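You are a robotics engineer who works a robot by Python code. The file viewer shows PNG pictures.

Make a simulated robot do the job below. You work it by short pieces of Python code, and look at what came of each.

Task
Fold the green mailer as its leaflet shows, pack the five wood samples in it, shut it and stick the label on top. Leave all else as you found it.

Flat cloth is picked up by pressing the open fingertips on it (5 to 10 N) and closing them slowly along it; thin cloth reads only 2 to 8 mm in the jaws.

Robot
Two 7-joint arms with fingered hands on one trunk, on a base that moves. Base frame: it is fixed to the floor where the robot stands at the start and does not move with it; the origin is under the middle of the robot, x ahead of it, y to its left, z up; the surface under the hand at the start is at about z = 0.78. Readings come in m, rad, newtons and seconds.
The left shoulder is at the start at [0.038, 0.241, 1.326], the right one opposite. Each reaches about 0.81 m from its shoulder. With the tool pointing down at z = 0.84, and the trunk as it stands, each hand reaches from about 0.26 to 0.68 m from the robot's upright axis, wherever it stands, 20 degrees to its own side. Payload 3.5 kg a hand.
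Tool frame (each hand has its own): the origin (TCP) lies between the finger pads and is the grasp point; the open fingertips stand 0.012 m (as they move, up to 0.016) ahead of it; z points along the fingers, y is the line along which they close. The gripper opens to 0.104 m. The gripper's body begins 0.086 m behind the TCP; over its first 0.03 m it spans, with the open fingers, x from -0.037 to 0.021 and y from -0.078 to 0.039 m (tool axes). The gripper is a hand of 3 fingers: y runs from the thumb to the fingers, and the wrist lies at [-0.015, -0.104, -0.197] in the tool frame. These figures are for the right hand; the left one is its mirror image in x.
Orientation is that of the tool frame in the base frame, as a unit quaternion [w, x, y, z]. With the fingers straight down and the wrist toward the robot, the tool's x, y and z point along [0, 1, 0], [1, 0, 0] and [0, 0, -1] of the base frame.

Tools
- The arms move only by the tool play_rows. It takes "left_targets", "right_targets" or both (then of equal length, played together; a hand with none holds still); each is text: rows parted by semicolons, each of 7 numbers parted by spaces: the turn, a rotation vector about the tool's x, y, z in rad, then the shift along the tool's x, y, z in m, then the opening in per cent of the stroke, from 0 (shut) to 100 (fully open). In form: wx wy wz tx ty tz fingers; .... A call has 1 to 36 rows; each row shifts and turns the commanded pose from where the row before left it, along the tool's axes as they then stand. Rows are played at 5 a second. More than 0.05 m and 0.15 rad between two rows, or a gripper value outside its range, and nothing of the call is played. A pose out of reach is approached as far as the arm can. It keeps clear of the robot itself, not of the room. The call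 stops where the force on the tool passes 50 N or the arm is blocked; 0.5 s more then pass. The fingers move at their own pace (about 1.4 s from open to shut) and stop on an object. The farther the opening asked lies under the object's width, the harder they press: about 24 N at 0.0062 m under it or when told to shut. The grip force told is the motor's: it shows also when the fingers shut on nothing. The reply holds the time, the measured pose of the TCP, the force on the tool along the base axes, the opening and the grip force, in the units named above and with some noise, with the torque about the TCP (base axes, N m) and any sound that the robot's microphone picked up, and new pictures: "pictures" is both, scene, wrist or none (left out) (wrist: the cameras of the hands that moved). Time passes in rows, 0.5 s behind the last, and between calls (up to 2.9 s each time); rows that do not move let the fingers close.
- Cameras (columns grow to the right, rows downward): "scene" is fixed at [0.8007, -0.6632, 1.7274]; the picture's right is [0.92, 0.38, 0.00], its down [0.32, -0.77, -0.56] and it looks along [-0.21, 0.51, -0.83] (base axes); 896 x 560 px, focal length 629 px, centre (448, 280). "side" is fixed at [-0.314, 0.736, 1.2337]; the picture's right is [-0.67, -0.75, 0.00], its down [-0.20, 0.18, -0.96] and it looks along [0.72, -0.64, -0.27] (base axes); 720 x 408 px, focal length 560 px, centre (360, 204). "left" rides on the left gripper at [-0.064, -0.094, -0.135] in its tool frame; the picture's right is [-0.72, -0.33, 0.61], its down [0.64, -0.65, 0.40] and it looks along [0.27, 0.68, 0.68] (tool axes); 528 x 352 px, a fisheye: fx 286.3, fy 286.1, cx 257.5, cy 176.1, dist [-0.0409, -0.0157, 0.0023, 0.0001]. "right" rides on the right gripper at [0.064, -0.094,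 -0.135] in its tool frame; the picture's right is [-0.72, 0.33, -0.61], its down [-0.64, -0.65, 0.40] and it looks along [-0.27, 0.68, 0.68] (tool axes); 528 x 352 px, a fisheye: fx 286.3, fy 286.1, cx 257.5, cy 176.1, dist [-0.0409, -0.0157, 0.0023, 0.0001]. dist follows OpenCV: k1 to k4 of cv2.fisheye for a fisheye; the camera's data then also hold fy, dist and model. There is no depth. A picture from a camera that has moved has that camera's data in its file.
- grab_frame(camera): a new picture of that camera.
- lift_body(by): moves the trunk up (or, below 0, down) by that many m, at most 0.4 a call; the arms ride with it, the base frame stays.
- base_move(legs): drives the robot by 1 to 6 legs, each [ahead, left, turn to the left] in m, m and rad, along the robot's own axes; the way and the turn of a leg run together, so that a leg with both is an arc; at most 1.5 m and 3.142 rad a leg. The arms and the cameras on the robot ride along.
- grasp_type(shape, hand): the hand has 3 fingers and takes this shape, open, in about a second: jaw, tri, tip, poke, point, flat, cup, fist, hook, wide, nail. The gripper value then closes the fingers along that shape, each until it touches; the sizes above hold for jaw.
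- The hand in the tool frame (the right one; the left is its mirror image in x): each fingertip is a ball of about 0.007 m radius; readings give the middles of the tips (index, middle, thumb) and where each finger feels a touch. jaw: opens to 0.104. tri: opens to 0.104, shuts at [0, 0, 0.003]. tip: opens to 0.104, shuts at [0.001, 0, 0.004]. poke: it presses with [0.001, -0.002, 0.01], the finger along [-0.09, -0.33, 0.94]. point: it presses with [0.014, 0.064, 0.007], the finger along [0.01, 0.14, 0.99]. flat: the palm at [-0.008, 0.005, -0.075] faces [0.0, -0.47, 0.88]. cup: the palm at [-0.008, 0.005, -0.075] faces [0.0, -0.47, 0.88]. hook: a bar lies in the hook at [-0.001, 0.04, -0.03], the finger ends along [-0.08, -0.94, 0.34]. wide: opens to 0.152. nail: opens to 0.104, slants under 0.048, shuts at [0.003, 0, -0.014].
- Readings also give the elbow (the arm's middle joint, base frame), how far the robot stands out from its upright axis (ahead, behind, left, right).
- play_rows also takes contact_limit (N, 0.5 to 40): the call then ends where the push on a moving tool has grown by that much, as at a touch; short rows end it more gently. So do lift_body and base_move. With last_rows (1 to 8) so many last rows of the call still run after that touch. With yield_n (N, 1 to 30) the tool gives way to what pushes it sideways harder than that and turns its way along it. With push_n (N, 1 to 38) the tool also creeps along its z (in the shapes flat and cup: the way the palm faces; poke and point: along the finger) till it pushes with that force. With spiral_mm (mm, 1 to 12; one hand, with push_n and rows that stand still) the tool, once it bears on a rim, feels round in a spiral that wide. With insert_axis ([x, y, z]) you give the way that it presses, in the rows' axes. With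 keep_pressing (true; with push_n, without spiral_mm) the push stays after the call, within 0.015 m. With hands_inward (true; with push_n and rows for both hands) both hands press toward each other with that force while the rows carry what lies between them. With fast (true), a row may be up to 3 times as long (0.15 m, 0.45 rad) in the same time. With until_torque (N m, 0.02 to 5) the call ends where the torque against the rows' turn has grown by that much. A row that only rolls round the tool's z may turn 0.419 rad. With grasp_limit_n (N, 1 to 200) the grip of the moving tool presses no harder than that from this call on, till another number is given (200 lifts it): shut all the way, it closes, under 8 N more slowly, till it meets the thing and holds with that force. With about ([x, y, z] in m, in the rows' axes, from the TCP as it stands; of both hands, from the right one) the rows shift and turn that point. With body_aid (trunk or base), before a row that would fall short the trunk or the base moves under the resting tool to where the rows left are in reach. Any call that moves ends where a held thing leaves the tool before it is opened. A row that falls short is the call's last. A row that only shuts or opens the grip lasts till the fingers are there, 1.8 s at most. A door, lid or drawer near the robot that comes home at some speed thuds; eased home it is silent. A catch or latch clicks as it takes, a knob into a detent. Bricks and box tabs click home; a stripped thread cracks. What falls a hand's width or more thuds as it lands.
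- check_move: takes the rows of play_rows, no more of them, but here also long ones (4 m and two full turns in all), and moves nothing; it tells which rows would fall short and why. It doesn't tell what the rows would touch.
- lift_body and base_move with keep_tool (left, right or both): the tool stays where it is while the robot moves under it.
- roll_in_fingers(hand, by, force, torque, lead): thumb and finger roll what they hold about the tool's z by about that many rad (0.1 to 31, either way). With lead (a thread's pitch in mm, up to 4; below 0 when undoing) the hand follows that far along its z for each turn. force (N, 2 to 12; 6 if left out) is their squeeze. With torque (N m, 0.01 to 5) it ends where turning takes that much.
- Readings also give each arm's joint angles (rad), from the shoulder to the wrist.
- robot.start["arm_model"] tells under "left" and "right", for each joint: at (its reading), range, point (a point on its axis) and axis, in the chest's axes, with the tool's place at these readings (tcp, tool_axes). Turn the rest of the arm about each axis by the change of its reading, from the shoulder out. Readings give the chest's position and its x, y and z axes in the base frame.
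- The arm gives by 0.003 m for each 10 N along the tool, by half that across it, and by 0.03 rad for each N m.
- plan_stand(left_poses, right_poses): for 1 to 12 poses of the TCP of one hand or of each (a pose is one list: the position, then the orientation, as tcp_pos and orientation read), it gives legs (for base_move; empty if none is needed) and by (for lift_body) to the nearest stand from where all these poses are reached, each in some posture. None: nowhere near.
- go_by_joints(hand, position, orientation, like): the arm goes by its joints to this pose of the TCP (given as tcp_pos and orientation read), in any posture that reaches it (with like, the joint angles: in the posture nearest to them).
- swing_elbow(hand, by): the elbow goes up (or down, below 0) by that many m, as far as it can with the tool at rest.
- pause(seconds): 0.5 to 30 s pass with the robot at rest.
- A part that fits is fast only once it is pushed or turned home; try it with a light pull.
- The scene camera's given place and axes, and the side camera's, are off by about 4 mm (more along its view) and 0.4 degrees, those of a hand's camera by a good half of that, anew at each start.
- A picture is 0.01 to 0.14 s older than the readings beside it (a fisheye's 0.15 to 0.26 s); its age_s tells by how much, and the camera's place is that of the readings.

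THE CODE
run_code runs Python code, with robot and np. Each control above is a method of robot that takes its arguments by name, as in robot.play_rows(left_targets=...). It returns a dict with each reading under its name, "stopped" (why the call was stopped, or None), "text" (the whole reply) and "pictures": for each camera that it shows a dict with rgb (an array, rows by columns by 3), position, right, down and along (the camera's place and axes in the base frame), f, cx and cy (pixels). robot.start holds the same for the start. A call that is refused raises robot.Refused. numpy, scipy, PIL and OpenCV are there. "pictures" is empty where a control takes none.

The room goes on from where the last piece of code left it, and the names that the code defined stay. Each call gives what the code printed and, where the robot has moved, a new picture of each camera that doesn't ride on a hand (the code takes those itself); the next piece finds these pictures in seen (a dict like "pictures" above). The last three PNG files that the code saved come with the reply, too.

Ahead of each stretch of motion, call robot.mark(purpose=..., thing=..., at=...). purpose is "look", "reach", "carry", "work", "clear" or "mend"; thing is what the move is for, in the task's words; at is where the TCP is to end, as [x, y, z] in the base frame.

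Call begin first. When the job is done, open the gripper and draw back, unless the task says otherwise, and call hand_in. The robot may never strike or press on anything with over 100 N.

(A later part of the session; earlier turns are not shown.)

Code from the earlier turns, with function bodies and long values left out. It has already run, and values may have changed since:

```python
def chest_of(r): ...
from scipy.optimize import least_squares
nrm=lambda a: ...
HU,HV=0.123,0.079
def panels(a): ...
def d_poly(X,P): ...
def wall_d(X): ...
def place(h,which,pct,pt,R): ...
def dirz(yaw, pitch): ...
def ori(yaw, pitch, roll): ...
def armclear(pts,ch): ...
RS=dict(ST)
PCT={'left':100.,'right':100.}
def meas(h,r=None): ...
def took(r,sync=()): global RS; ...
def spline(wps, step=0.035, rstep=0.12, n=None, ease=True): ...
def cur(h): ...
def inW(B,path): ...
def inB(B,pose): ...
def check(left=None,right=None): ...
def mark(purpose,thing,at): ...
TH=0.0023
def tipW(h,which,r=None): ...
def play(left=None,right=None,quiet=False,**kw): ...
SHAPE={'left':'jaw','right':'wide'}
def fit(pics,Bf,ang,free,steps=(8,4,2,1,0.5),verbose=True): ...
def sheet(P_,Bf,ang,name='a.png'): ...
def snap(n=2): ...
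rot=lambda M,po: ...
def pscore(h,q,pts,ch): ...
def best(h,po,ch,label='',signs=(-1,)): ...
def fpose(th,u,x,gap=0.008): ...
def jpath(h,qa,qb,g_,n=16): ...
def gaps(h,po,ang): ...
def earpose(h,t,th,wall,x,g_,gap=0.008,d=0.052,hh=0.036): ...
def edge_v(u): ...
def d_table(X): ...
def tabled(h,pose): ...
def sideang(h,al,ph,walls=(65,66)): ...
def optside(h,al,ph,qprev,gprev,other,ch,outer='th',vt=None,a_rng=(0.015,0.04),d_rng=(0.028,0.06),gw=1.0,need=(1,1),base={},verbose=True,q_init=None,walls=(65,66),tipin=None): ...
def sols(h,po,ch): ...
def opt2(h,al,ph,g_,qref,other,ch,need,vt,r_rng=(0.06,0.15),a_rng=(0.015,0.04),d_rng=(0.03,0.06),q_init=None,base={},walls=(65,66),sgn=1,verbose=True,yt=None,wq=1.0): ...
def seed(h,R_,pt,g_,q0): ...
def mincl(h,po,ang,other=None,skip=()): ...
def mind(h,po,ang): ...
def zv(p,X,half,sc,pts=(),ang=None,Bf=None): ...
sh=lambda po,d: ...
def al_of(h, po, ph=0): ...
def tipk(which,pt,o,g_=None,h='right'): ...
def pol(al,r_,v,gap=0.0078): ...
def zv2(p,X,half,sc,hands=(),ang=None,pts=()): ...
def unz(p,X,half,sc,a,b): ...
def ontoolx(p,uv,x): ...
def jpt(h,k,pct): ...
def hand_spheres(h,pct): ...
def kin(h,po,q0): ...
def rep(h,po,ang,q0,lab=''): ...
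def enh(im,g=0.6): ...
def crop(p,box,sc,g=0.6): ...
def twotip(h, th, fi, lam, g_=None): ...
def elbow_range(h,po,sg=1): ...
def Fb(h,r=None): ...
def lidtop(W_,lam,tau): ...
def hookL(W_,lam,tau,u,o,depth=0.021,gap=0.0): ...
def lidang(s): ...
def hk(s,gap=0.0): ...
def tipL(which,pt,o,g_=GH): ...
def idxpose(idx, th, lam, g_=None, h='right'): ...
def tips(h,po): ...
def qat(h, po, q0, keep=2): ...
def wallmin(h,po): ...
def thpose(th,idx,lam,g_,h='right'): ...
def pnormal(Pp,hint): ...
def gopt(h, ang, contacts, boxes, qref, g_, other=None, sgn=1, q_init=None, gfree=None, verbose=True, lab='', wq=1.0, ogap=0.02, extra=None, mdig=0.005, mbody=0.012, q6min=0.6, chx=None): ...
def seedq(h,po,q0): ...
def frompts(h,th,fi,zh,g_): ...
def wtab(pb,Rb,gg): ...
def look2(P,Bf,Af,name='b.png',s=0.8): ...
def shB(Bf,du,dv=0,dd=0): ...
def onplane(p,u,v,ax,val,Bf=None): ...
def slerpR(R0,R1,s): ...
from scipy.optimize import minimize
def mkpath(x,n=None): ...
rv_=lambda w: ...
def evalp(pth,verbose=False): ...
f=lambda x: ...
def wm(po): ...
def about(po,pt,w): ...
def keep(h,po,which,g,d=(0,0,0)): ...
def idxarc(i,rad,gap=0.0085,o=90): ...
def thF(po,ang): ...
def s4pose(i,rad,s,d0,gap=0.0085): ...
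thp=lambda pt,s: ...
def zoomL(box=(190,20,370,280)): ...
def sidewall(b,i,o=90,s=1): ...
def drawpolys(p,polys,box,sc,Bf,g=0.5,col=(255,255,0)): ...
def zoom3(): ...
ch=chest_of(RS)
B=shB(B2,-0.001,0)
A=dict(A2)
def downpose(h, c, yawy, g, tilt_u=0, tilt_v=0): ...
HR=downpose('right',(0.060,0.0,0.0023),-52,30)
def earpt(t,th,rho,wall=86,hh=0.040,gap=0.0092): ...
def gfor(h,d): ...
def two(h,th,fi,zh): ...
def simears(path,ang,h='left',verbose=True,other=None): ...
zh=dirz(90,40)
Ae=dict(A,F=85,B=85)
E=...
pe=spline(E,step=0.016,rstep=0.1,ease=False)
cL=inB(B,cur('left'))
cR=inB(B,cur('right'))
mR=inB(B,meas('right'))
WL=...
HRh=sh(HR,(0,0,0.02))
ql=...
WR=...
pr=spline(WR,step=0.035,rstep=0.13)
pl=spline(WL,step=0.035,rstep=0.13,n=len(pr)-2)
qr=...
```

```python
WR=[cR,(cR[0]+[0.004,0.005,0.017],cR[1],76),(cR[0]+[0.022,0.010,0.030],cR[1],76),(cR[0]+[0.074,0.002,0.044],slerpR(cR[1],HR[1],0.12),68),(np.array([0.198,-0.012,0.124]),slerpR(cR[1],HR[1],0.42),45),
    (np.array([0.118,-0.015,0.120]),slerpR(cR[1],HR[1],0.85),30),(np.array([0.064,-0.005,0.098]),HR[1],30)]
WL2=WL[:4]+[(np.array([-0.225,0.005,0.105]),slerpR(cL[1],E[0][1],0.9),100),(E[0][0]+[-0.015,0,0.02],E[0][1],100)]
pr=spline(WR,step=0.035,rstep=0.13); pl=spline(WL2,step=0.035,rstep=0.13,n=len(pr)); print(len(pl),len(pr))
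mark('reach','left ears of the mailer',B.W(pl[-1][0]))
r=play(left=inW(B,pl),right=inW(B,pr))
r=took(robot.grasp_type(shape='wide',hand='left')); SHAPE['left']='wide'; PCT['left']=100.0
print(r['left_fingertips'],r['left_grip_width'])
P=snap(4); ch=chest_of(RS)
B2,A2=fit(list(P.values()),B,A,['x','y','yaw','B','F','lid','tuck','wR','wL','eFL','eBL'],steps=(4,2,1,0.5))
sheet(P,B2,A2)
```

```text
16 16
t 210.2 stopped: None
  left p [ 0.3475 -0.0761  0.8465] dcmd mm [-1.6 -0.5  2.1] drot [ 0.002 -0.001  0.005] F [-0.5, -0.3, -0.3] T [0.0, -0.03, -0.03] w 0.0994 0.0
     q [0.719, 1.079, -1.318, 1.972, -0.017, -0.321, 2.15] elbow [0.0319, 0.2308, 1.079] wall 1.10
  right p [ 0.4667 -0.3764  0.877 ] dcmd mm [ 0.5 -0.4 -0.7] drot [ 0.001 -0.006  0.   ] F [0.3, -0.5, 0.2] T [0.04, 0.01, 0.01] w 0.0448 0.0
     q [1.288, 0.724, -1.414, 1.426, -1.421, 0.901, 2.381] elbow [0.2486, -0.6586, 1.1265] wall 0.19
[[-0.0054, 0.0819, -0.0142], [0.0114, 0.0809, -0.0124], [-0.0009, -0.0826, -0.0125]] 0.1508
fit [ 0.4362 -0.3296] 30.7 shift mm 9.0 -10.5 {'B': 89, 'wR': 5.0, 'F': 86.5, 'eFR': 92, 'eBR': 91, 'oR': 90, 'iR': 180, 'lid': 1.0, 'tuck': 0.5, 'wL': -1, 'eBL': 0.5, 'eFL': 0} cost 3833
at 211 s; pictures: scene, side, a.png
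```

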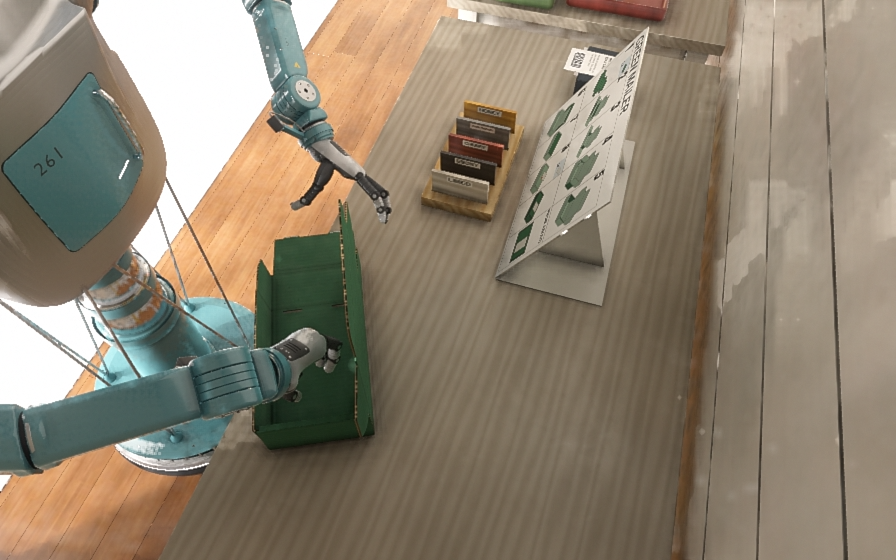

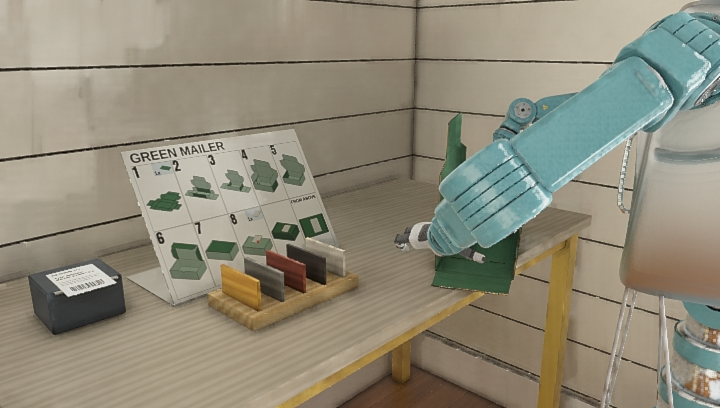

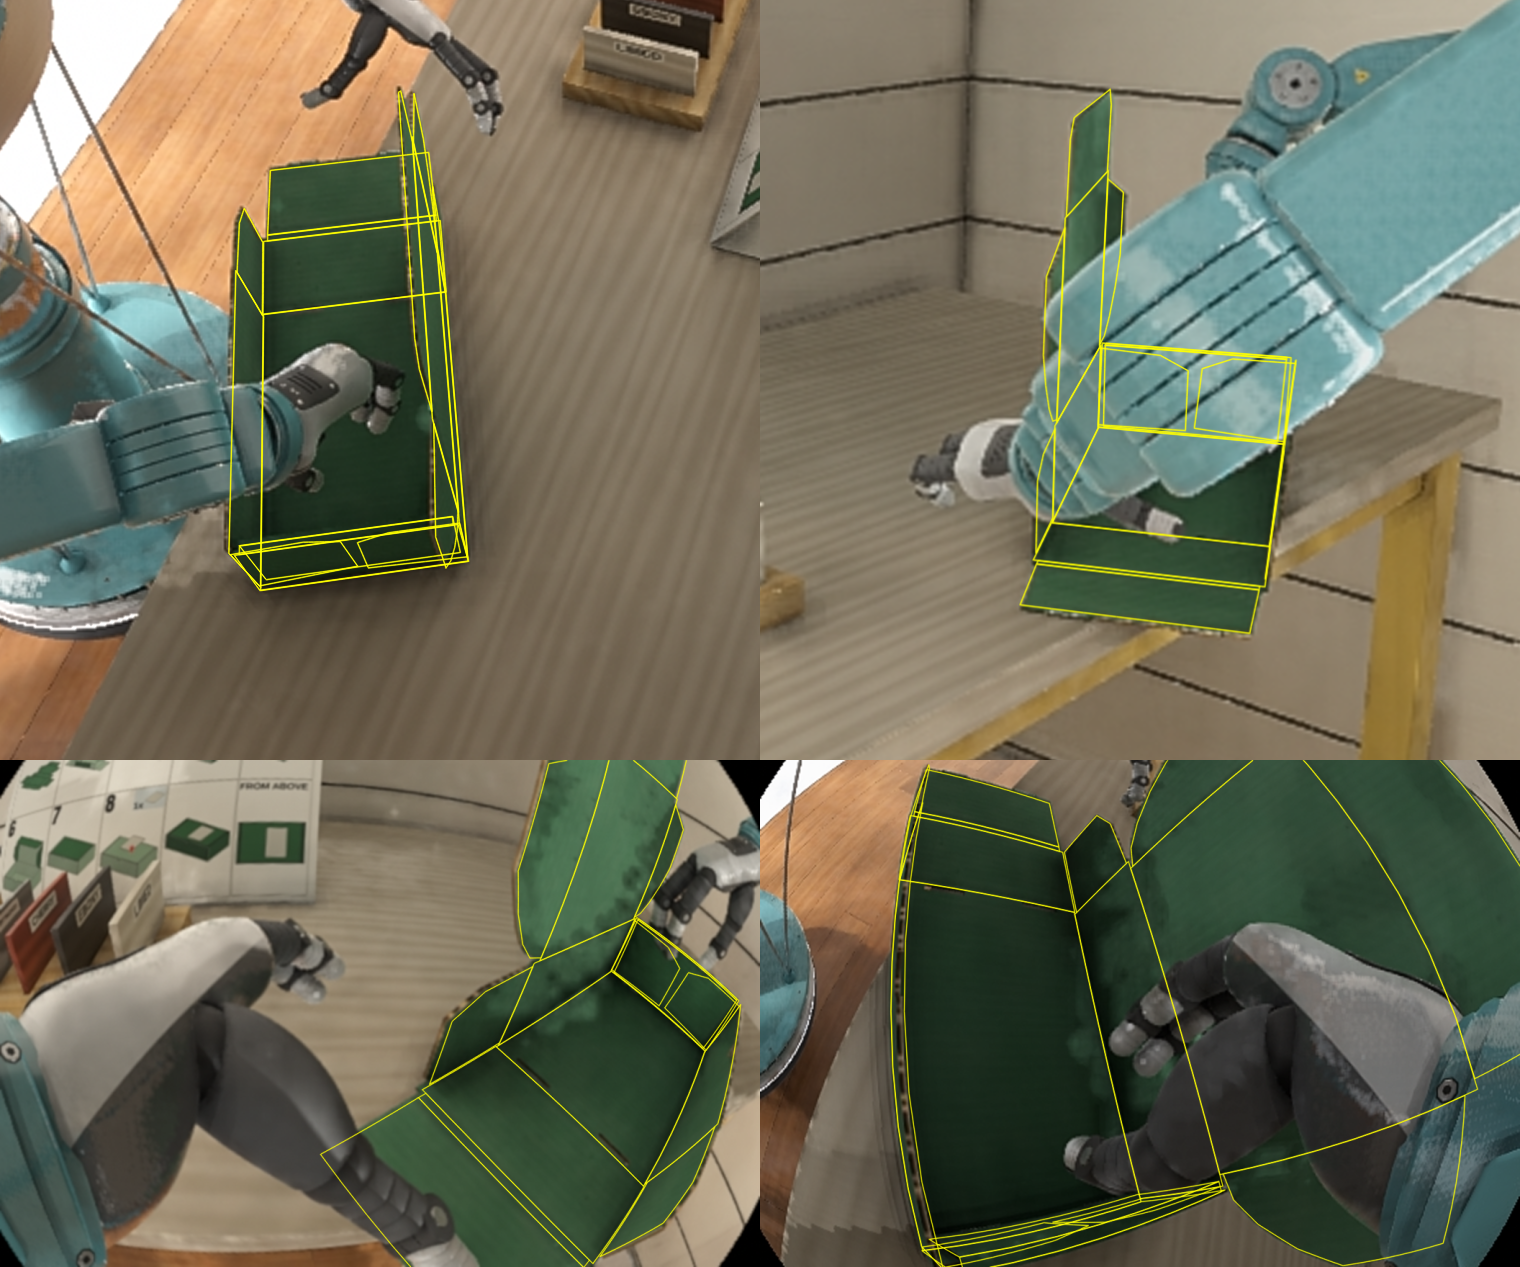

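```python
B=shB(B2,0.0,0); A=dict(A2); Ae=dict(A,F=87,B=89)
cL=inB(B,cur('left')); cR=inB(B,cur('right'))
HRp=sh(HR,(0,0,-0.0115))
pr=spline([cR,sh(HR,(0,-0.002,0.055)),sh(HR,(0,0,0.008)),sh(HR,(0,0,-0.004)),HRp],step=0.025,rstep=0.1)
pl0=spline([cL,sh(E[0],(0.01,0,-0.002)),sh(E[1],(0,0.002,0))],step=0.02,rstep=0.1,n=len(pr))
print(len(pr),len(pl0))
for po in pr: print(po[0].round(3),mincl('right',po,A))
pe=spline(E[1:],step=0.015,rstep=0.1,ease=False)
simears(pl0+pe,Ae,other=HR)
check(left=inW(B,pl0+pe),right=inW(B,pr))
```

```text
5 5
[ 0.059 -0.001  0.084] th3-iR 25 th3-bR 25 th3-eFR 29
[ 0.06  -0.002  0.064] th2-iR 18 th2-bR 18 th2-eFR 21
[ 0.06  -0.001  0.04 ] th2-iR 15 th2-bR 15 th2-eFR 18
[0.06  0.    0.019] mid3-floor 3 mid3-table 5 th1-iR 11
[0.06  0.    0.004] mid3-table -9 th3-floor -8 th1-iR 11
[-0.255  0.044  0.057] 100 eFL   0 th3  96 r172 | eBL   0 idx3  53 r120 | mid3-table 48 th3-iL 58 mid3-bL 75 | body 0.17 q7 2.25 e 0.000
[-0.241  0.033  0.047] 100 eFL   0 th3  76 r153 | eBL   0 idx3  37 r110 | mid3-table 38 th3-iL 49 mid3-bL 57 | body 0.15 q7 2.48 e 0.000
[-0.223  0.026  0.039] 100 eFL   0 th3  56 r133 | eBL   0 idx3  21 r91 | mid3-table 30 th3-iL 40 mid3-oL 41 | body 0.14 q7 2.47 e 0.000
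[-0.204  0.022  0.033] 100 eFL   0 th3  38 r115 | eBL   0 idx2  10 r82 | mid3-table 24 mid3-oL 32 th3-iL 34 | body 0.14 q7 2.45 e 0.000
[-0.189  0.021  0.03 ] 100 eFL   0 th3  27 r101 | eBL   0 idx2   5 r74 | mid3-table 22 mid3-oL 29 th3-iL 31 | body 0.14 q7 2.44 e 0.000
[-0.188  0.003  0.029] 100 eFL   0 th3  20 r100 | eBL  12 idx2   1 r71 | mid3-oL 20 mid3-table 21 mid3-bL 28 | body 0.12 q7 2.43 e 0.000
[-0.187 -0.011  0.029] 99 eFL   0 th3  18 r102 | eBL  26 idx3   1 r48 | mid3-oL 19 mid3-table 21 mid3-bL 29 | body 0.11 q7 2.42 e 0.000
[-0.184 -0.025  0.029] 98 eFL   0 th2  14 r100 | eBL  42 idx3   0 r49 | mid3-oL 19 mid3-table 21 mid3-bL 31 | body 0.10 q7 2.41 e 0.000
[-0.176 -0.038  0.032] 92 eFL   0 th2   9 r93 | eBL  62 idx3   1 r57 | mid3-oL 21 mid3-table 23 mid3-bL 38 | body 0.08 q7 2.41 e 0.000
[-0.17  -0.035  0.036] 84 eFL   2 th2   1 r81 | eBL  64 idx3   1 r58 | mid3-oL 21 mid3-table 23 mid3-bL 38 | body 0.07 q7 2.44 e 0.000
[-0.167 -0.028  0.039] 72 eFL  10 th2   0 r78 | eBL  66 idx3   2 r58 | mid3-oL 20 mid3-table 22 th3-bL 37 | body 0.06 q7 2.46 e 0.000
[-0.166 -0.017  0.042] 58 eFL  24 th3   1 r52 | eBL  64 idx3   1 r57 | mid3-oL 22 mid3-table 24 mid3-bL 39 | body 0.07 q7 2.46 e 0.000
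[-0.163 -0.005  0.044] 45 eFL  48 th3   1 r55 | eBL  62 idx3   0 r55 | mid3-oL 23 mid3-table 25 mid3-bL 39 | body 0.07 q7 2.48 e 0.000
[-0.156  0.     0.044] 34 eFL  64 th3   1 r59 | eBL  68 idx3   1 r54 | mid3-oL 23 mid3-table 26 mid3-floor 38 | body 0.07 q7 2.49 e 0.000
[-0.14   0.001  0.044] 32 eFL  82 th3   1 r50 | eBL  84 idx3   0 r50 | mid3-oL 23 mid3-table 26 mid3-floor 29 | body 0.07 q7 2.48 e 0.000
[-0.125  0.001  0.044] 31 eFL 100 th3   0 r49 | eBL 102 idx3   0 r50 | mid3-oL 23 mid3-floor 24 mid3-table 26 | body 0.07 q7 2.48 e 0.000
[-0.11   0.001  0.044] 31 eFL 118 th3   2 r52 | eBL 118 idx3   0 r53 | mid3-floor 23 mid3-oL 25 mid3-table 26 | body 0.07 q7 2.47 e 0.000
[-0.095  0.001  0.044] 31 eFL 130 th3   0 r59 | eBL 132 idx3   1 r60 | mid1-B 22 mid3-floor 23 th1-F 25 | body 0.07 q7 2.47 e 0.000
every row is in reach
left fingertips at the last pose, as now bent (base frame): [[0.452, -0.195, 0.837], [0.446, -0.188, 0.823], [0.314, -0.286, 0.834]]
right fingertips at the last pose, as now bent (base frame): [[0.465, -0.351, 0.78], [0.482, -0.353, 0.78], [0.463, -0.412, 0.781]]
at 211 s; pictures: scene, side
```

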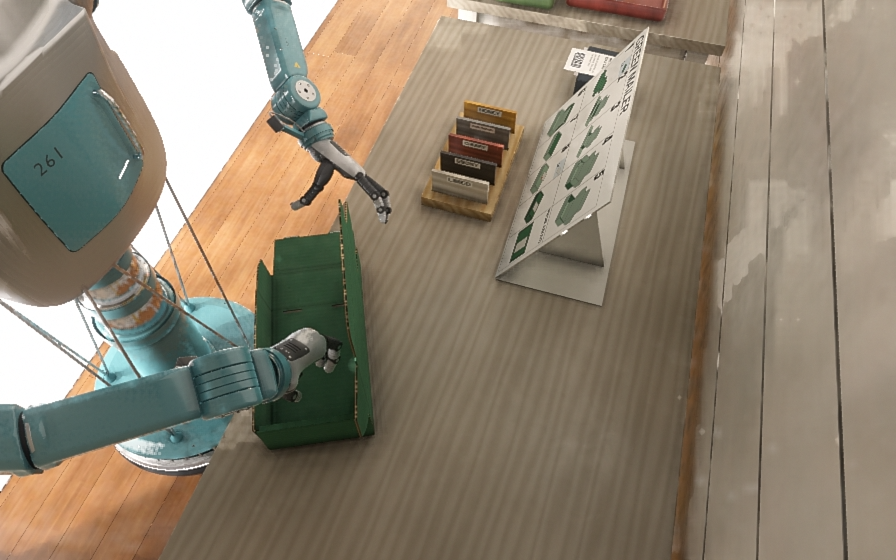

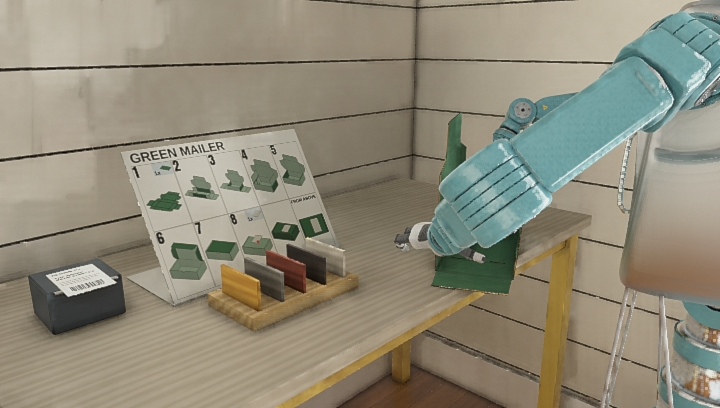

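```python
pr=[sh(HR,(0.0,-0.002,z)) for z in (0.066,0.042,0.020,0.006,-0.002,-0.008,-0.0115)]
pl0=spline([cL,sh(E[0],(0.01,0,-0.002)),sh(E[1],(0,0.002,0))],step=0.02,rstep=0.1,n=7)
mark('work','left ears of the mailer',B.W(pe[3][0]))
r=play(left=inW(B,pl0+pe[:4]),right=inW(B,pr))
print(Fb('left'),Fb('right'))
P=snap(3)
B2,A2=fit(list(P.values()),B,dict(A,eBL=60),['x','y','yaw','B','F','lid','tuck','eFL','eBL'],steps=(4,2,1,0.5))
sheet(P,B2,A2)
for h in ('left','right'): print(h,[B2.B(tipW(h,k)).round(4) for k in ('idx','mid','th')])
```

```text
t 214.7 stopped: None
  left p [ 0.314  -0.1985  0.8126] dcmd mm [ 0.7 -0.6  0.4] drot [-0.003 -0.002  0.002] F [0.3, 2.0, -0.5] T [-0.02, 0.0, 0.04] w 0.1387 0.1
     q [0.546, 0.752, -1.318, 1.997, -0.286, -0.642, 2.169] elbow [0.0395, 0.1683, 1.0015] wall 1.04
  right p [ 0.4661 -0.3807  0.7938] dcmd mm [1.  1.5 9.7] drot [ 0.004 -0.004 -0.007] F [-4.4, -3.5, 21.7] T [-0.15, 0.19, -0.11] w 0.0478 0.1
     q [1.143, 0.613, -1.396, 1.18, -1.351, 0.852, 2.093] elbow [0.2498, -0.6314, 1.085] wall 0.22
  * left_touch : [[-0.0087, 0.0723, -0.0029], None, None]
     rel [array([-3.4, -2.3,  6. ]), None, None]
  * right_touch : [[0.009, 0.0333, 0.0117], [-0.0061, 0.0286, 0.0127], [0.0051, -0.0355, 0.0118]]
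     rel [array([2.8, 2.4, 8.1]), array([ 5. , -2.4,  9. ]), array([ 4. , -3.6,  8.8])]
[-1.6  1.3 -0.5] [ 0.8 -5.6 21.7]
fit [ 0.4365 -0.3288] 30.8 shift mm -0.5 0.75 {'B': 89, 'wR': 5.0, 'F': 86.5, 'eFR': 92, 'eBR': 91, 'oR': 90, 'iR': 180, 'lid': 2.0, 'tuck': -4.0, 'wL': -1, 'eBL': 68, 'eFL': -1} cost 5732
left [array([-0.1551,  0.0333,  0.0443]), array([-0.1638,  0.0361,  0.0302]), array([-0.2006, -0.1051,  0.036 ])]
right [array([0.0316, 0.0132, 0.0106]), array([0.0423, 0.0268, 0.0106]), array([ 0.084 , -0.0219,  0.011 ])]
at 215 s; pictures: scene, side, a.png
```

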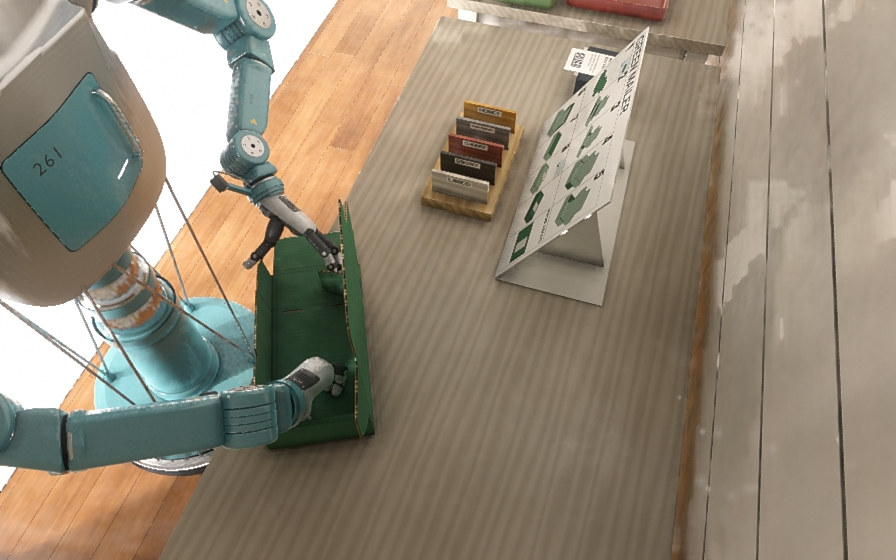

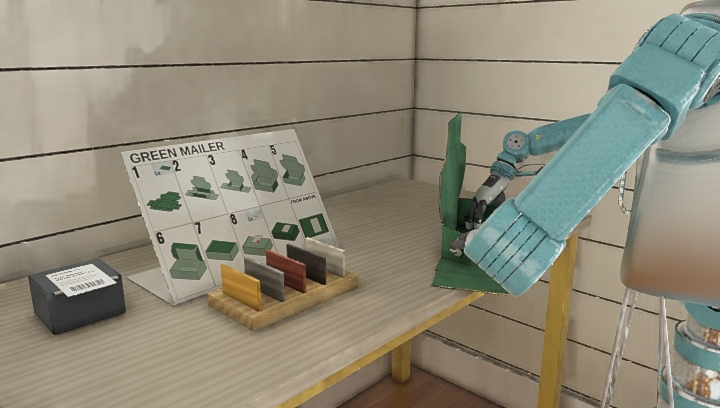

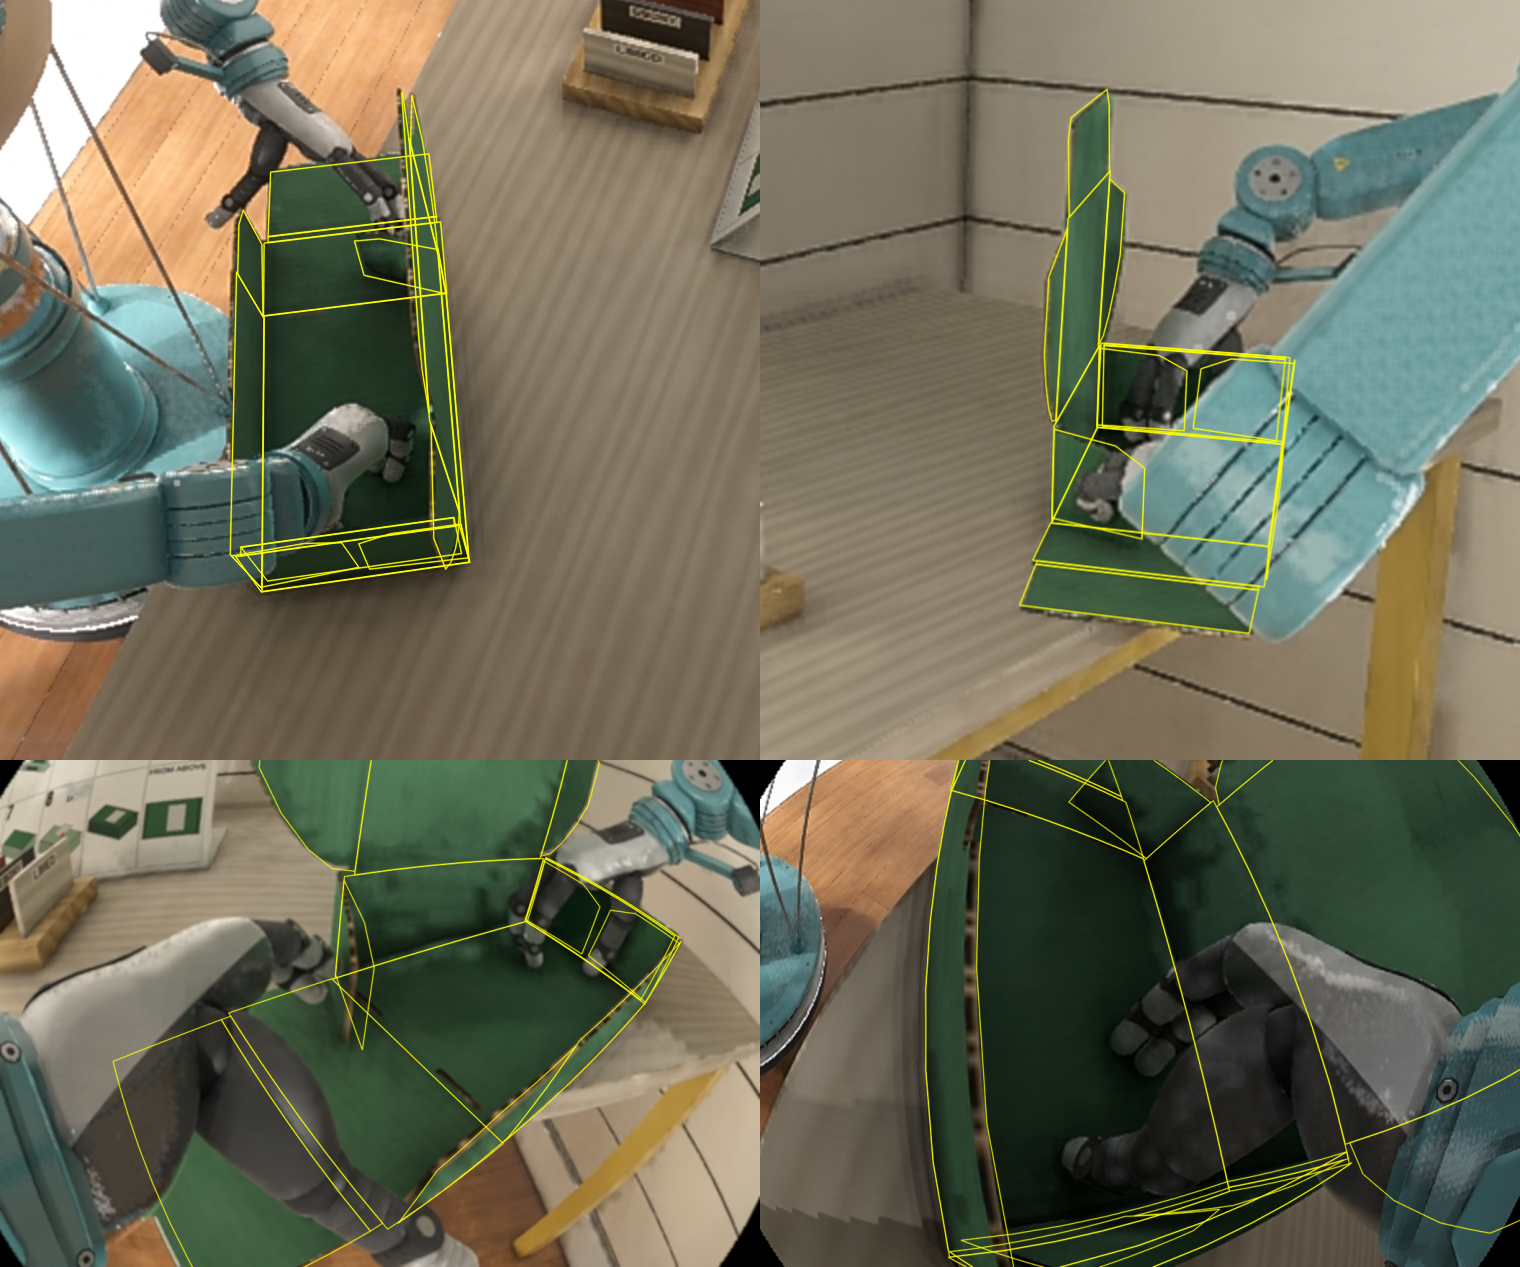

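```python
B=shB(B2,0.0,0)
print([round(float(edge_v(u)),3) for u in (-0.35,-0.28,-0.2,-0.123)])
SHAPE['left']='wide'
for g in (20,38,60,80,100): print(g,[ (k,jpt('left',k,g).round(3).tolist()) for k in ('tm','tI','th','iP','iD','idx')])
```

```text
[0.054, 0.021, -0.017, -0.054]
20 [('tm', [0.005, -0.04, -0.055]), ('tI', [0.005, -0.035, -0.02]), ('th', [-0.0, -0.024, 0.003]), ('iP', [0.013, 0.038, -0.039]), ('iD', [0.01, 0.034, -0.011]), ('idx', [0.006, 0.022, 0.004])]
38 [('tm', [0.005, -0.044, -0.055]), ('tI', [0.005, -0.044, -0.021]), ('th', [-0.0, -0.037, 0.003]), ('iP', [0.013, 0.042, -0.039]), ('iD', [0.01, 0.043, -0.011]), ('idx', [0.006, 0.035, 0.003])]
60 [('tm', [0.005, -0.048, -0.055]), ('tI', [0.006, -0.054, -0.021]), ('th', [-0.0, -0.053, 0.003]), ('iP', [0.014, 0.046, -0.04]), ('iD', [0.011, 0.052, -0.013]), ('idx', [0.006, 0.052, 0.003])]
80 [('tm', [0.005, -0.049, -0.054]), ('tI', [0.007, -0.061, -0.024]), ('th', [0.0, -0.068, -0.004]), ('iP', [0.013, 0.052, -0.045]), ('iD', [0.011, 0.062, -0.02]), ('idx', [0.006, 0.067, -0.003])]
100 [('tm', [0.005, -0.05, -0.053]), ('tI', [0.008, -0.067, -0.027]), ('th', [0.001, -0.083, -0.014]), ('iP', [0.012, 0.064, -0.051]), ('iD', [0.01, 0.077, -0.028]), ('idx', [0.006, 0.082, -0.014])]
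at 215 s; pictures: none, as the robot has not moved
```

```python
def flap(al,i):
    Pn=panels({'oL':al,'iL':i}); return Pn['oL'],Pn['bL'],Pn['iL']
def simflap(path,ang,h='left',other=None,st=(0.,0.),mx=(0.,0.),q=None,kinq=True):
    al,i=st; mal,mi=mx; q=np.array(RS[h+'_joint angles']) if q is None else q
    for po in path:
        N,C,r=hand_spheres(h,po[2]); X=po[0]+C@po[1].T; N=np.array(N); m=(np.abs(X[:,1])<0.09)&(X[:,0]>-0.33); Xm,rm,Nm=X[m],r[m],N[m]
        def gaps(x):
            o,b,n=flap(*x); return np.minimum(d_poly(Xm,o),d_poly(Xm,n))-rm-TH/2
        def en(x):
            a,j=x; e=0.5*0.0023*((a-0.5*mal)**2*(2 if mal>0 else 1)+0.5*(j-0.5*mi)**2*(2 if mi>0 else 1))+0.5*0.002*max(a-48,0)**2+0.5*max(a-90,0)**2
            return e+(np.minimum(gaps(x),0)**2).sum()*3e6*0.3+0.0006*((a-al)**2+(j-i)**2)
        for rep_ in range(2):
            so=minimize(en,[al,i],method='Nelder-Mead',options=dict(xatol=0.3,fatol=1e-3,initial_simplex=np.array([[al,i],[al+3,i],[al,i+4]]))); al,i=so.x
        mal=max(mal,al); mi=max(mi,i); g=gaps((al,i)); o,b,n=flap(al,i); info=[]
        for pre in ('th','idx','mid','palm'):
            k=np.array([x.startswith(pre) for x in Nm])
            if k.any() and g[k].min()<0.012:
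                j=np.where(k)[0][g[k].argmin()]; do,dn=d_poly(Xm[j:j+1],o)[0],d_poly(Xm[j:j+1],n)[0]; Pp=o if do<dn else n
                d=nrm((Pp[1]-Pp[0])*[1,0,1]); s_=(Xm[j]-Pp[0])@d; side=(Xm[j]-Pp[0])@np.array([-d[2],0,d[0]])*(-1)
                info.append('%s %s %.0f s%.0f v%.0f%s'%(Nm[j],'o' if do<dn else 'i',g[j]*1e3,s_*1e3,Xm[j,1]*1e3,'' if side<0 else ' IN'))
        txt=''
        if kinq: q,e,pts=kin(h,po,q); txt='%s body %.2f ez %.2f e %.3f'%(q.round(1),armclear(pts,ch),pts[3][2],e)
        ear=float(np.interp(al,[44,60,75,90],[65,76,84,90]))
        print(round(po[2]),'al %3.0f i %3.0f'%(al,i),' | '.join(info),'||',' '.join(mincl(h,po,dict(ang,eFL=ear,eBL=ear,oL=al,iL=i),other,skip=('oL','bL','iL')).split()[:4]),txt)
    return (al,i),(mal,mi),q
def thk(du,v,z,o,g): R_=ori(*o); return (place('left','th',g,[-HU-du,v,z],R_),R_,g)
q=np.array(RS['left_joint angles'])
for o in [(60,25,0),(50,25,-10),(50,20,-25),(40,22,-20),(70,25,0),(70,12,-10),(55,15,-20)]:
    for nm,po in (('under',thk(0.143,-0.04,-0.011,o,45)),('top',thk(0.003,-0.03,0.10,o,55))):
        q1,e,pts=kin('left',po,q); print(o,nm,'y',po[1][:,1].round(2),q1.round(2),'body %.2f elbow z %.2f wrist z %.2f'%(armclear(pts,ch),pts[3][2],pts[5][2]),mincl('left',po,dict(A,eFL=65,eBL=65),HR) if nm=='under' else '')
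```

```text
(60, 25, 0) under y [0.37 0.21 0.91] [ 0.68  0.76 -1.92  1.63 -1.77 -1.29  2.5 ] body 0.12 elbow z 1.01 wrist z 0.80 th2-iL -2 th3-table 47 th3-bL 53
(60, 25, 0) top y [0.37 0.21 0.91] [ 0.79  0.59 -1.65  1.91 -1.38 -0.97  2.04] body 0.06 elbow z 1.01 wrist z 0.91 
(50, 25, -10) under y [0.21 0.4  0.89] [ 0.2   0.7  -1.32  1.65 -1.87 -1.14  2.5 ] body 0.09 elbow z 0.97 wrist z 0.80 th2-iL -6 th3-table 47 th3-bL 53
(50, 25, -10) top y [0.21 0.4  0.89] [ 0.92  0.45 -1.88  1.9  -1.15 -1.44  2.05] body 0.04 elbow z 1.01 wrist z 0.91 
(50, 20, -25) under y [-0.03  0.52  0.85] [ 0.4   0.64 -1.64  1.57 -1.65 -1.49  2.68] body 0.07 elbow z 0.97 wrist z 0.78 th2-iL -5 th3-table 47 th3-bL 53
(50, 20, -25) top y [-0.03  0.52  0.85] [ 0.73  0.43 -1.71  1.83 -1.28 -1.47  2.24] body 0.03 elbow z 0.98 wrist z 0.90 
(40, 22, -20) under y [-0.04  0.49  0.87] [ 0.14  0.56 -1.29  1.59 -1.77 -1.36  2.5 ] body 0.05 elbow z 0.95 wrist z 0.78 th2-iL -8 th3-table 47 th3-bL 53
(40, 22, -20) top y [-0.04  0.49  0.87] [ 0.59  0.35 -1.56  1.8  -1.33 -1.48  2.02] body 0.01 elbow z 0.95 wrist z 0.90 
(70, 25, 0) under y [0.4  0.14 0.91] [ 0.73  0.8  -1.93  1.58 -1.94 -1.2   2.7 ] body 0.15 elbow z 1.02 wrist z 0.80 th3-iL -1 th3-table 47 th3-bL 53
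(70, 25, 0) top y [0.4  0.14 0.91] [ 0.53  0.62 -1.27  1.87 -1.73 -0.53  2.3 ] body 0.08 elbow z 0.98 wrist z 0.91 
(70, 12, -10) under y [0.13 0.23 0.96] [ 0.84  0.57 -2.29  1.33 -1.71 -1.72  2.87] body 0.15 elbow z 1.00 wrist z 0.75 th3-iL 2 th3-table 47 th3-bL 52
(70, 12, -10) top y [0.13 0.23 0.96] [ 0.88  0.56 -1.83  1.71 -1.67 -1.19  2.58] body 0.09 elbow z 1.02 wrist z 0.87 
(55, 15, -20) under y [0.   0.42 0.91] [ 0.51  0.63 -1.81  1.46 -1.71 -1.58  2.76] body 0.10 elbow z 0.97 wrist z 0.76 th2-iL -1 th3-table 47 th3-bL 53
(55, 15, -20) top y [0.   0.42 0.91] [ 0.83  0.45 -1.84  1.77 -1.37 -1.47  2.35] body 0.05 elbow z 1.00 wrist z 0.88
at 215 s; pictures: none, as the robot has not moved
```

```python
Aw=dict(A,F=87,B=89,lid=1,tuck=0,wL=0)
KL=[thk(0.143,-0.040,-0.011,(70,20,0),38),thk(0.134,-0.036,0.012,(70,20,0),44),thk(0.112,-0.030,0.045,(70,20,0),52),thk(0.075,-0.025,0.080,(70,18,-3),58),
    thk(0.035,-0.020,0.099,(72,15,-5),58),thk(0.010,-0.018,0.098,(72,12,-8),52),thk(0.0095,-0.018,0.056,(72,12,-8),52)]
pk=spline(KL,step=0.02,rstep=0.1,ease=False); print(len(pk))
st,mx,q=simflap([KL[0]]+pk,Aw,other=HR)
def twoY(th,fi,yaw):
    # thumb and fingers at given places, the fingers pointing forward/down in the plane that holds them
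    y=nrm(np.array(fi,float)-np.array(th,float)); side=np.array([np.cos(np.radians(yaw)),-np.sin(np.radians(yaw)),0]); return two('left',th,fi,np.cross(y,side))
def ft(ph,d,v,gap=0.0088,al=90):
    n=flap(al,ph)[2]; e=nrm((n[1]-n[0])*[1,0,1]); return n[0]*[1,0,1]+e*d+gap*np.array([-e[2],0,e[0]])+[0,v,0]
T=lambda z,v=-0.012,du=0.0088:(-HU-du,v,z)
KR=[KL[-1],twoY(T(0.054,-0.016),ft(55,0.050,0.002),74),twoY(T(0.052,-0.014),ft(90,0.046,0.0),76),twoY(T(0.046,-0.010),ft(125,0.046,0.0),78),twoY(T(0.038,-0.006),ft(155,0.046,0.0),80),twoY(T(0.032,-0.003),ft(180,0.046,0.0),82)]
for po in KR: print(po[0].round(3),round(po[2]),po[1][:,2].round(2),po[1][:,1].round(2))
pk2=spline(KR,step=0.015,rstep=0.13,ease=False); print(len(pk2))
st2,mx2,q2=simflap(pk2,Aw,other=HR,st=st,mx=mx,q=q)
```

```text
12
38 al   0 i   0 th3 i 2 s77 v-51 || th3-table 47 idx3-eFL 81 [ 0.7  0.7 -1.9  1.5 -2.  -1.3  2.8] body 0.16 ez 1.01 e 0.000
42 al  -2 i  -2 th3 i 0 s50 v-36 IN || th3-table 42 idx3-eFL 74 [ 0.9  0.7 -2.2  1.5 -1.8 -1.4  2.7] body 0.15 ez 1.03 e 0.000
46 al  -0 i  -0 th3 i 10 s43 v-33 IN || th3-table 39 idx3-eFL 71 [ 0.9  0.7 -2.2  1.6 -1.8 -1.4  2.6] body 0.14 ez 1.04 e 0.000
49 al   0 i  -0  || th3-table 41 idx3-eFL 72 [ 1.   0.8 -2.2  1.7 -1.8 -1.3  2.6] body 0.13 ez 1.05 e 0.000
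52 al   0 i  -0  || th3-table 47 th3-eFL 74 [ 1.   0.8 -2.1  1.7 -1.8 -1.3  2.6] body 0.12 ez 1.05 e 0.000
55 al   0 i  -0  || th3-table 56 th3-eFL 61 [ 1.   0.8 -2.1  1.8 -1.7 -1.3  2.6] body 0.11 ez 1.06 e 0.000
57 al   0 i  -0  || th3-eFL 48 th3-eBL 58 [ 1.   0.7 -2.1  1.8 -1.7 -1.2  2.6] body 0.11 ez 1.06 e 0.000
58 al   0 i  -0  || th3-eFL 36 th3-eBL 48 [ 1.   0.7 -2.1  1.8 -1.7 -1.2  2.5] body 0.10 ez 1.06 e 0.000
58 al   0 i  -0  || th3-eFL 28 th3-eBL 43 [ 1.1  0.7 -2.1  1.8 -1.6 -1.2  2.6] body 0.10 ez 1.06 e 0.000
57 al   0 i  -0  || th3-eFL 23 th3-eBL 42 [ 1.1  0.6 -2.1  1.8 -1.6 -1.3  2.6] body 0.11 ez 1.06 e 0.000
52 al   0 i  -0  || th3-eFL 17 th3-eBL 43 [ 1.1  0.5 -2.1  1.7 -1.6 -1.3  2.6] body 0.11 ez 1.05 e 0.000
52 al   0 i  -0  || th3-eFL 3 th3-eBL 33 [ 1.   0.5 -2.1  1.6 -1.6 -1.3  2.7] body 0.11 ez 1.04 e 0.000
52 al   0 i  -0  || th3-eFL -8 th3-eBL 27 [ 1.   0.4 -2.2  1.5 -1.6 -1.4  2.7] body 0.12 ez 1.03 e 0.000
[-0.128 -0.01   0.103] 52 [ 0.93  0.3  -0.21] [0.15 0.2  0.97]
[-0.11  -0.009  0.089] 45 [ 0.76  0.22 -0.61] [0.57 0.19 0.8 ]
[-0.103 -0.009  0.075] 38 [ 0.53  0.13 -0.84] [0.82 0.17 0.55]
[-0.103 -0.007  0.058] 30 [ 0.27  0.06 -0.96] [0.95 0.13 0.27]
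[-0.11  -0.004  0.043] 18 [ 0.09  0.02 -1.  ] [0.99 0.09 0.09]
[-0.119 -0.003  0.036] 6 [ 0.03  0.   -1.  ] [1.   0.03 0.03]
11
50 al   0 i  -0  || th3-eFL -7 th3-eBL 27 [ 1.1  0.5 -2.1  1.6 -1.6 -1.2  2.7] body 0.12 ez 1.04 e 0.000
48 al   0 i  -0  || th3-eFL -8 th3-eBL 27 [ 1.1  0.6 -2.   1.7 -1.5 -1.1  2.6] body 0.12 ez 1.05 e 0.000
46 al   0 i  -0  || th3-eFL -9 th3-eBL 26 [ 1.1  0.6 -2.   1.7 -1.4 -0.9  2.4] body 0.12 ez 1.05 e 0.000
44 al   0 i  -0  || th3-eFL -10 th3-eBL 25 [ 1.1  0.6 -2.   1.8 -1.2 -0.7  2.3] body 0.12 ez 1.07 e 0.000
41 al   0 i  -0  || th3-eFL -8 th3-eBL 25 [ 1.2  0.6 -2.   1.8 -1.  -0.6  2.1] body 0.13 ez 1.08 e 0.000
39 al   0 i  -0  || th2-eFL -9 th3-eBL 24 [ 1.3  0.6 -2.   1.9 -0.8 -0.6  2. ] body 0.13 ez 1.11 e 0.000
35 al   0 i  -0  || th2-eFL -9 th3-eBL 22 [ 1.4  0.5 -2.1  1.9 -0.5 -0.5  1.8] body 0.14 ez 1.12 e 0.000
32 al   0 i  -0  || th2-eFL -8 th3-eBL 21 [ 1.4  0.5 -2.   1.8 -0.1 -0.5  1.5] body 0.15 ez 1.13 e 0.000
27 al   0 i  -0  || th2-eFL -5 th3-eBL 19 [ 1.3  0.5 -1.8  1.8  0.5 -0.5  0.8] body 0.16 ez 1.10 e 0.000
19 al   0 i  -0  || th2-eFL -5 th2-eBL 15 [ 1.4  0.5 -1.9  1.7  0.7 -0.5  0.7] body 0.17 ez 1.13 e 0.000
6 al   0 i  -0  || th2-eFL -4 th2-eBL 9 [ 1.4  0.4 -1.9  1.7  1.  -0.5  0.4] body 0.17 ez 1.13 e 0.000
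at 215 s; pictures: none, as the robot has not moved
```

```python
def simflap(path,ang,h='left',other=None,st=(0.,0.),mx=(0.,0.),q=None,kinq=True,sub=6):
    x=np.array(st,float); mal,mi=mx; q=np.array(RS[h+'_joint angles']) if q is None else q
    def seg2(x):
        a,j=np.radians(x); e=lambda t:np.array([-np.cos(t),np.sin(t)]); p0=np.array([-HU,0.00115]); p1=p0+0.077*e(a); p2=p1+0.0065*e(a+j/2); return [(p0,p1),(p2,p2+0.0735*e(a+j))]
    def gaps2(x,X,r):
        out=[];S=[];SD=[]
        for a,b in seg2(x):
            d=b-a; L=np.linalg.norm(d); d=d/L; w=X[:,[0,2]]-a; s=w@d; n=w@np.array([-d[1],d[0]])
            out.append(np.sqrt((s-np.clip(s,0,L))**2+n**2+np.maximum(np.abs(X[:,1])-0.075,0)**2)-r-TH/2); S.append(s); SD.append(n)
        return np.array(out),np.array(S),np.array(SD)
    prev=None
    for po in path:
        N,C,r=hand_spheres(h,po[2]); X1=po[0]+C@po[1].T; N=np.array(N)
        for s in (np.arange(1,sub+1)/sub if prev is not None else [1]):
            X=X1 if prev is None else prev+(X1-prev)*s; x0=x.copy()
            def res(y):
                k=np.sqrt(0.0023); return np.r_[k*(y[0]-0.5*mal)*(1.41 if mal>0 else 1),k*0.707*(y[1]-0.5*mi)*(1.41 if mi>0 else 1),0.045*max(y[0]-48,0),2*max(y[0]-90,0),2*min(y[0],0),np.minimum(gaps2(y,X,r)[0].min(0),0)*6000,0.02*(y-x0)]
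            x=least_squares(res,x,bounds=(x0-8,x0+8),max_nfev=15).x; mal=max(mal,x[0]); mi=max(mi,x[1])
        prev=X1; G,S,SD=gaps2(x,X1,r); info=[]
        for pre in ('th','idx','mid','palm'):
            k=np.array([n.startswith(pre) for n in N]); Gk=np.where(k[None],G,9); a,j=np.unravel_index(Gk.argmin(),G.shape)
            if G[a,j]<0.014: info.append('%s %s %.0f s%.0f v%.0f%s'%(N[j],'oi'[a],G[a,j]*1e3,S[a,j]*1e3,X1[j,1]*1e3,'' if SD[a,j]>0 else ' IN'))
        txt=''; al,i=x
        if kinq: q,e,pts=kin(h,po,q); txt='%s body %.2f e %.3f'%(q.round(1),armclear(pts,ch),e)
        ear=float(np.interp(al,[44,60,75,90],[65,76,84,90]))
        print(round(po[2]),'al %3.0f i %3.0f'%(al,i),' | '.join(info),'||',' '.join(mincl(h,po,dict(ang,eFL=ear,eBL=ear,oL=al,iL=i),other,skip=('oL','bL','iL')+(('eFL','eBL') if al>60 else ())).split()[:4]),txt)
    return tuple(x),(mal,mi),q
st,mx,q=simflap([KL[0]]+pk+pk2,Aw,other=HR,kinq=False)
```

```text
38 al   0 i   0 th3 i 2 s77 v-51 || th3-table 47 idx3-eFL 81 
42 al   4 i   4 th2 i -0 s74 v-51 || th3-table 42 idx3-eFL 74 
46 al   8 i   8 th2 i -0 s74 v-51 || th3-table 39 idx3-eFL 71 
49 al  15 i  11 th3 i -0 s41 v-32 || th3-table 41 idx3-eFL 72 
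52 al  22 i  14 th3 i -0 s35 v-30 || th3-table 47 th3-eFL 74 
55 al  30 i  18 th3 i -0 s30 v-28 || th3-table 56 th3-eFL 61 
57 al  39 i  22 th3 i -0 s26 v-26 || th3-eFL 48 th3-eBL 58 
58 al  48 i  26 th3 i -0 s23 v-24 || th3-eFL 39 th3-eBL 50 
58 al  59 i  32 th3 i -0 s19 v-21 || th3-eFL 35 th3-eBL 46 
57 al  70 i  40 th3 i -0 s15 v-18 || mid3-wL 64 th3-F 65 
52 al  84 i  39 th3 i -0 s9 v-17 || th2-F 54 mid3-wL 62 
52 al  90 i  21 th3 o -0 s78 v-17 || th2-F 51 mid3-wL 62 
52 al  89 i  21 th3 o -0 s52 v-17 | idx3 i 5 s63 v-4 | mid3 i 9 s59 v12 || th3-floor 47 th2-table 48 
50 al  90 i  27 th3 o -0 s51 v-17 | idx3 i -0 s60 v-4 | mid3 i 3 s56 v13 || th3-floor 46 th3-table 48 
48 al  90 i  39 th3 o -0 s50 v-16 | idx3 i -0 s57 v-4 | mid3 i 2 s54 v12 || th3-floor 45 th3-table 47 
46 al  90 i  51 th3 o 0 s53 v-16 | idx3 i -0 s55 v-5 | mid3 i 2 s52 v12 || th3-floor 44 th3-table 46 
44 al  89 i  64 th3 o -0 s53 v-16 | idx3 i -0 s54 v-5 | mid3 i 1 s51 v11 || th3-floor 44 th3-table 45 
41 al  90 i  75 th3 o -0 s52 v-15 | idx3 i -0 s53 v-6 | mid3 i 1 s49 v11 || th3-floor 43 th3-table 45 
39 al  90 i  88 th3 o -0 s51 v-14 | idx3 i 0 s52 v-7 | mid3 i -0 s49 v10 || th3-floor 42 th3-table 44 
35 al  89 i 102 th3 o -0 s50 v-13 | idx3 i 1 s52 v-8 | mid3 i -0 s49 v9 || th3-floor 41 th3-table 42 
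32 al  89 i 116 th3 o -0 s47 v-11 | idx3 i 1 s52 v-8 | mid3 i -0 s50 v9 || th3-floor 38 th3-table 39 
27 al  90 i 131 th3 o -0 s43 v-9 | idx3 i 1 s46 v-9 | mid3 i -0 s45 v8 || th3-floor 34 th3-table 36 
19 al  89 i 152 th3 o -0 s38 v-6 | idx3 i 1 s47 v-9 | mid3 i -0 s46 v8 || th3-floor 29 th3-table 30 
6 al  89 i 179 th3 o -0 s31 v-3 | idx3 i 0 s47 v-9 | mid3 i -0 s47 v9 || mid3-floor 20 mid3-table 23
at 215 s; pictures: none, as the robot has not moved
```

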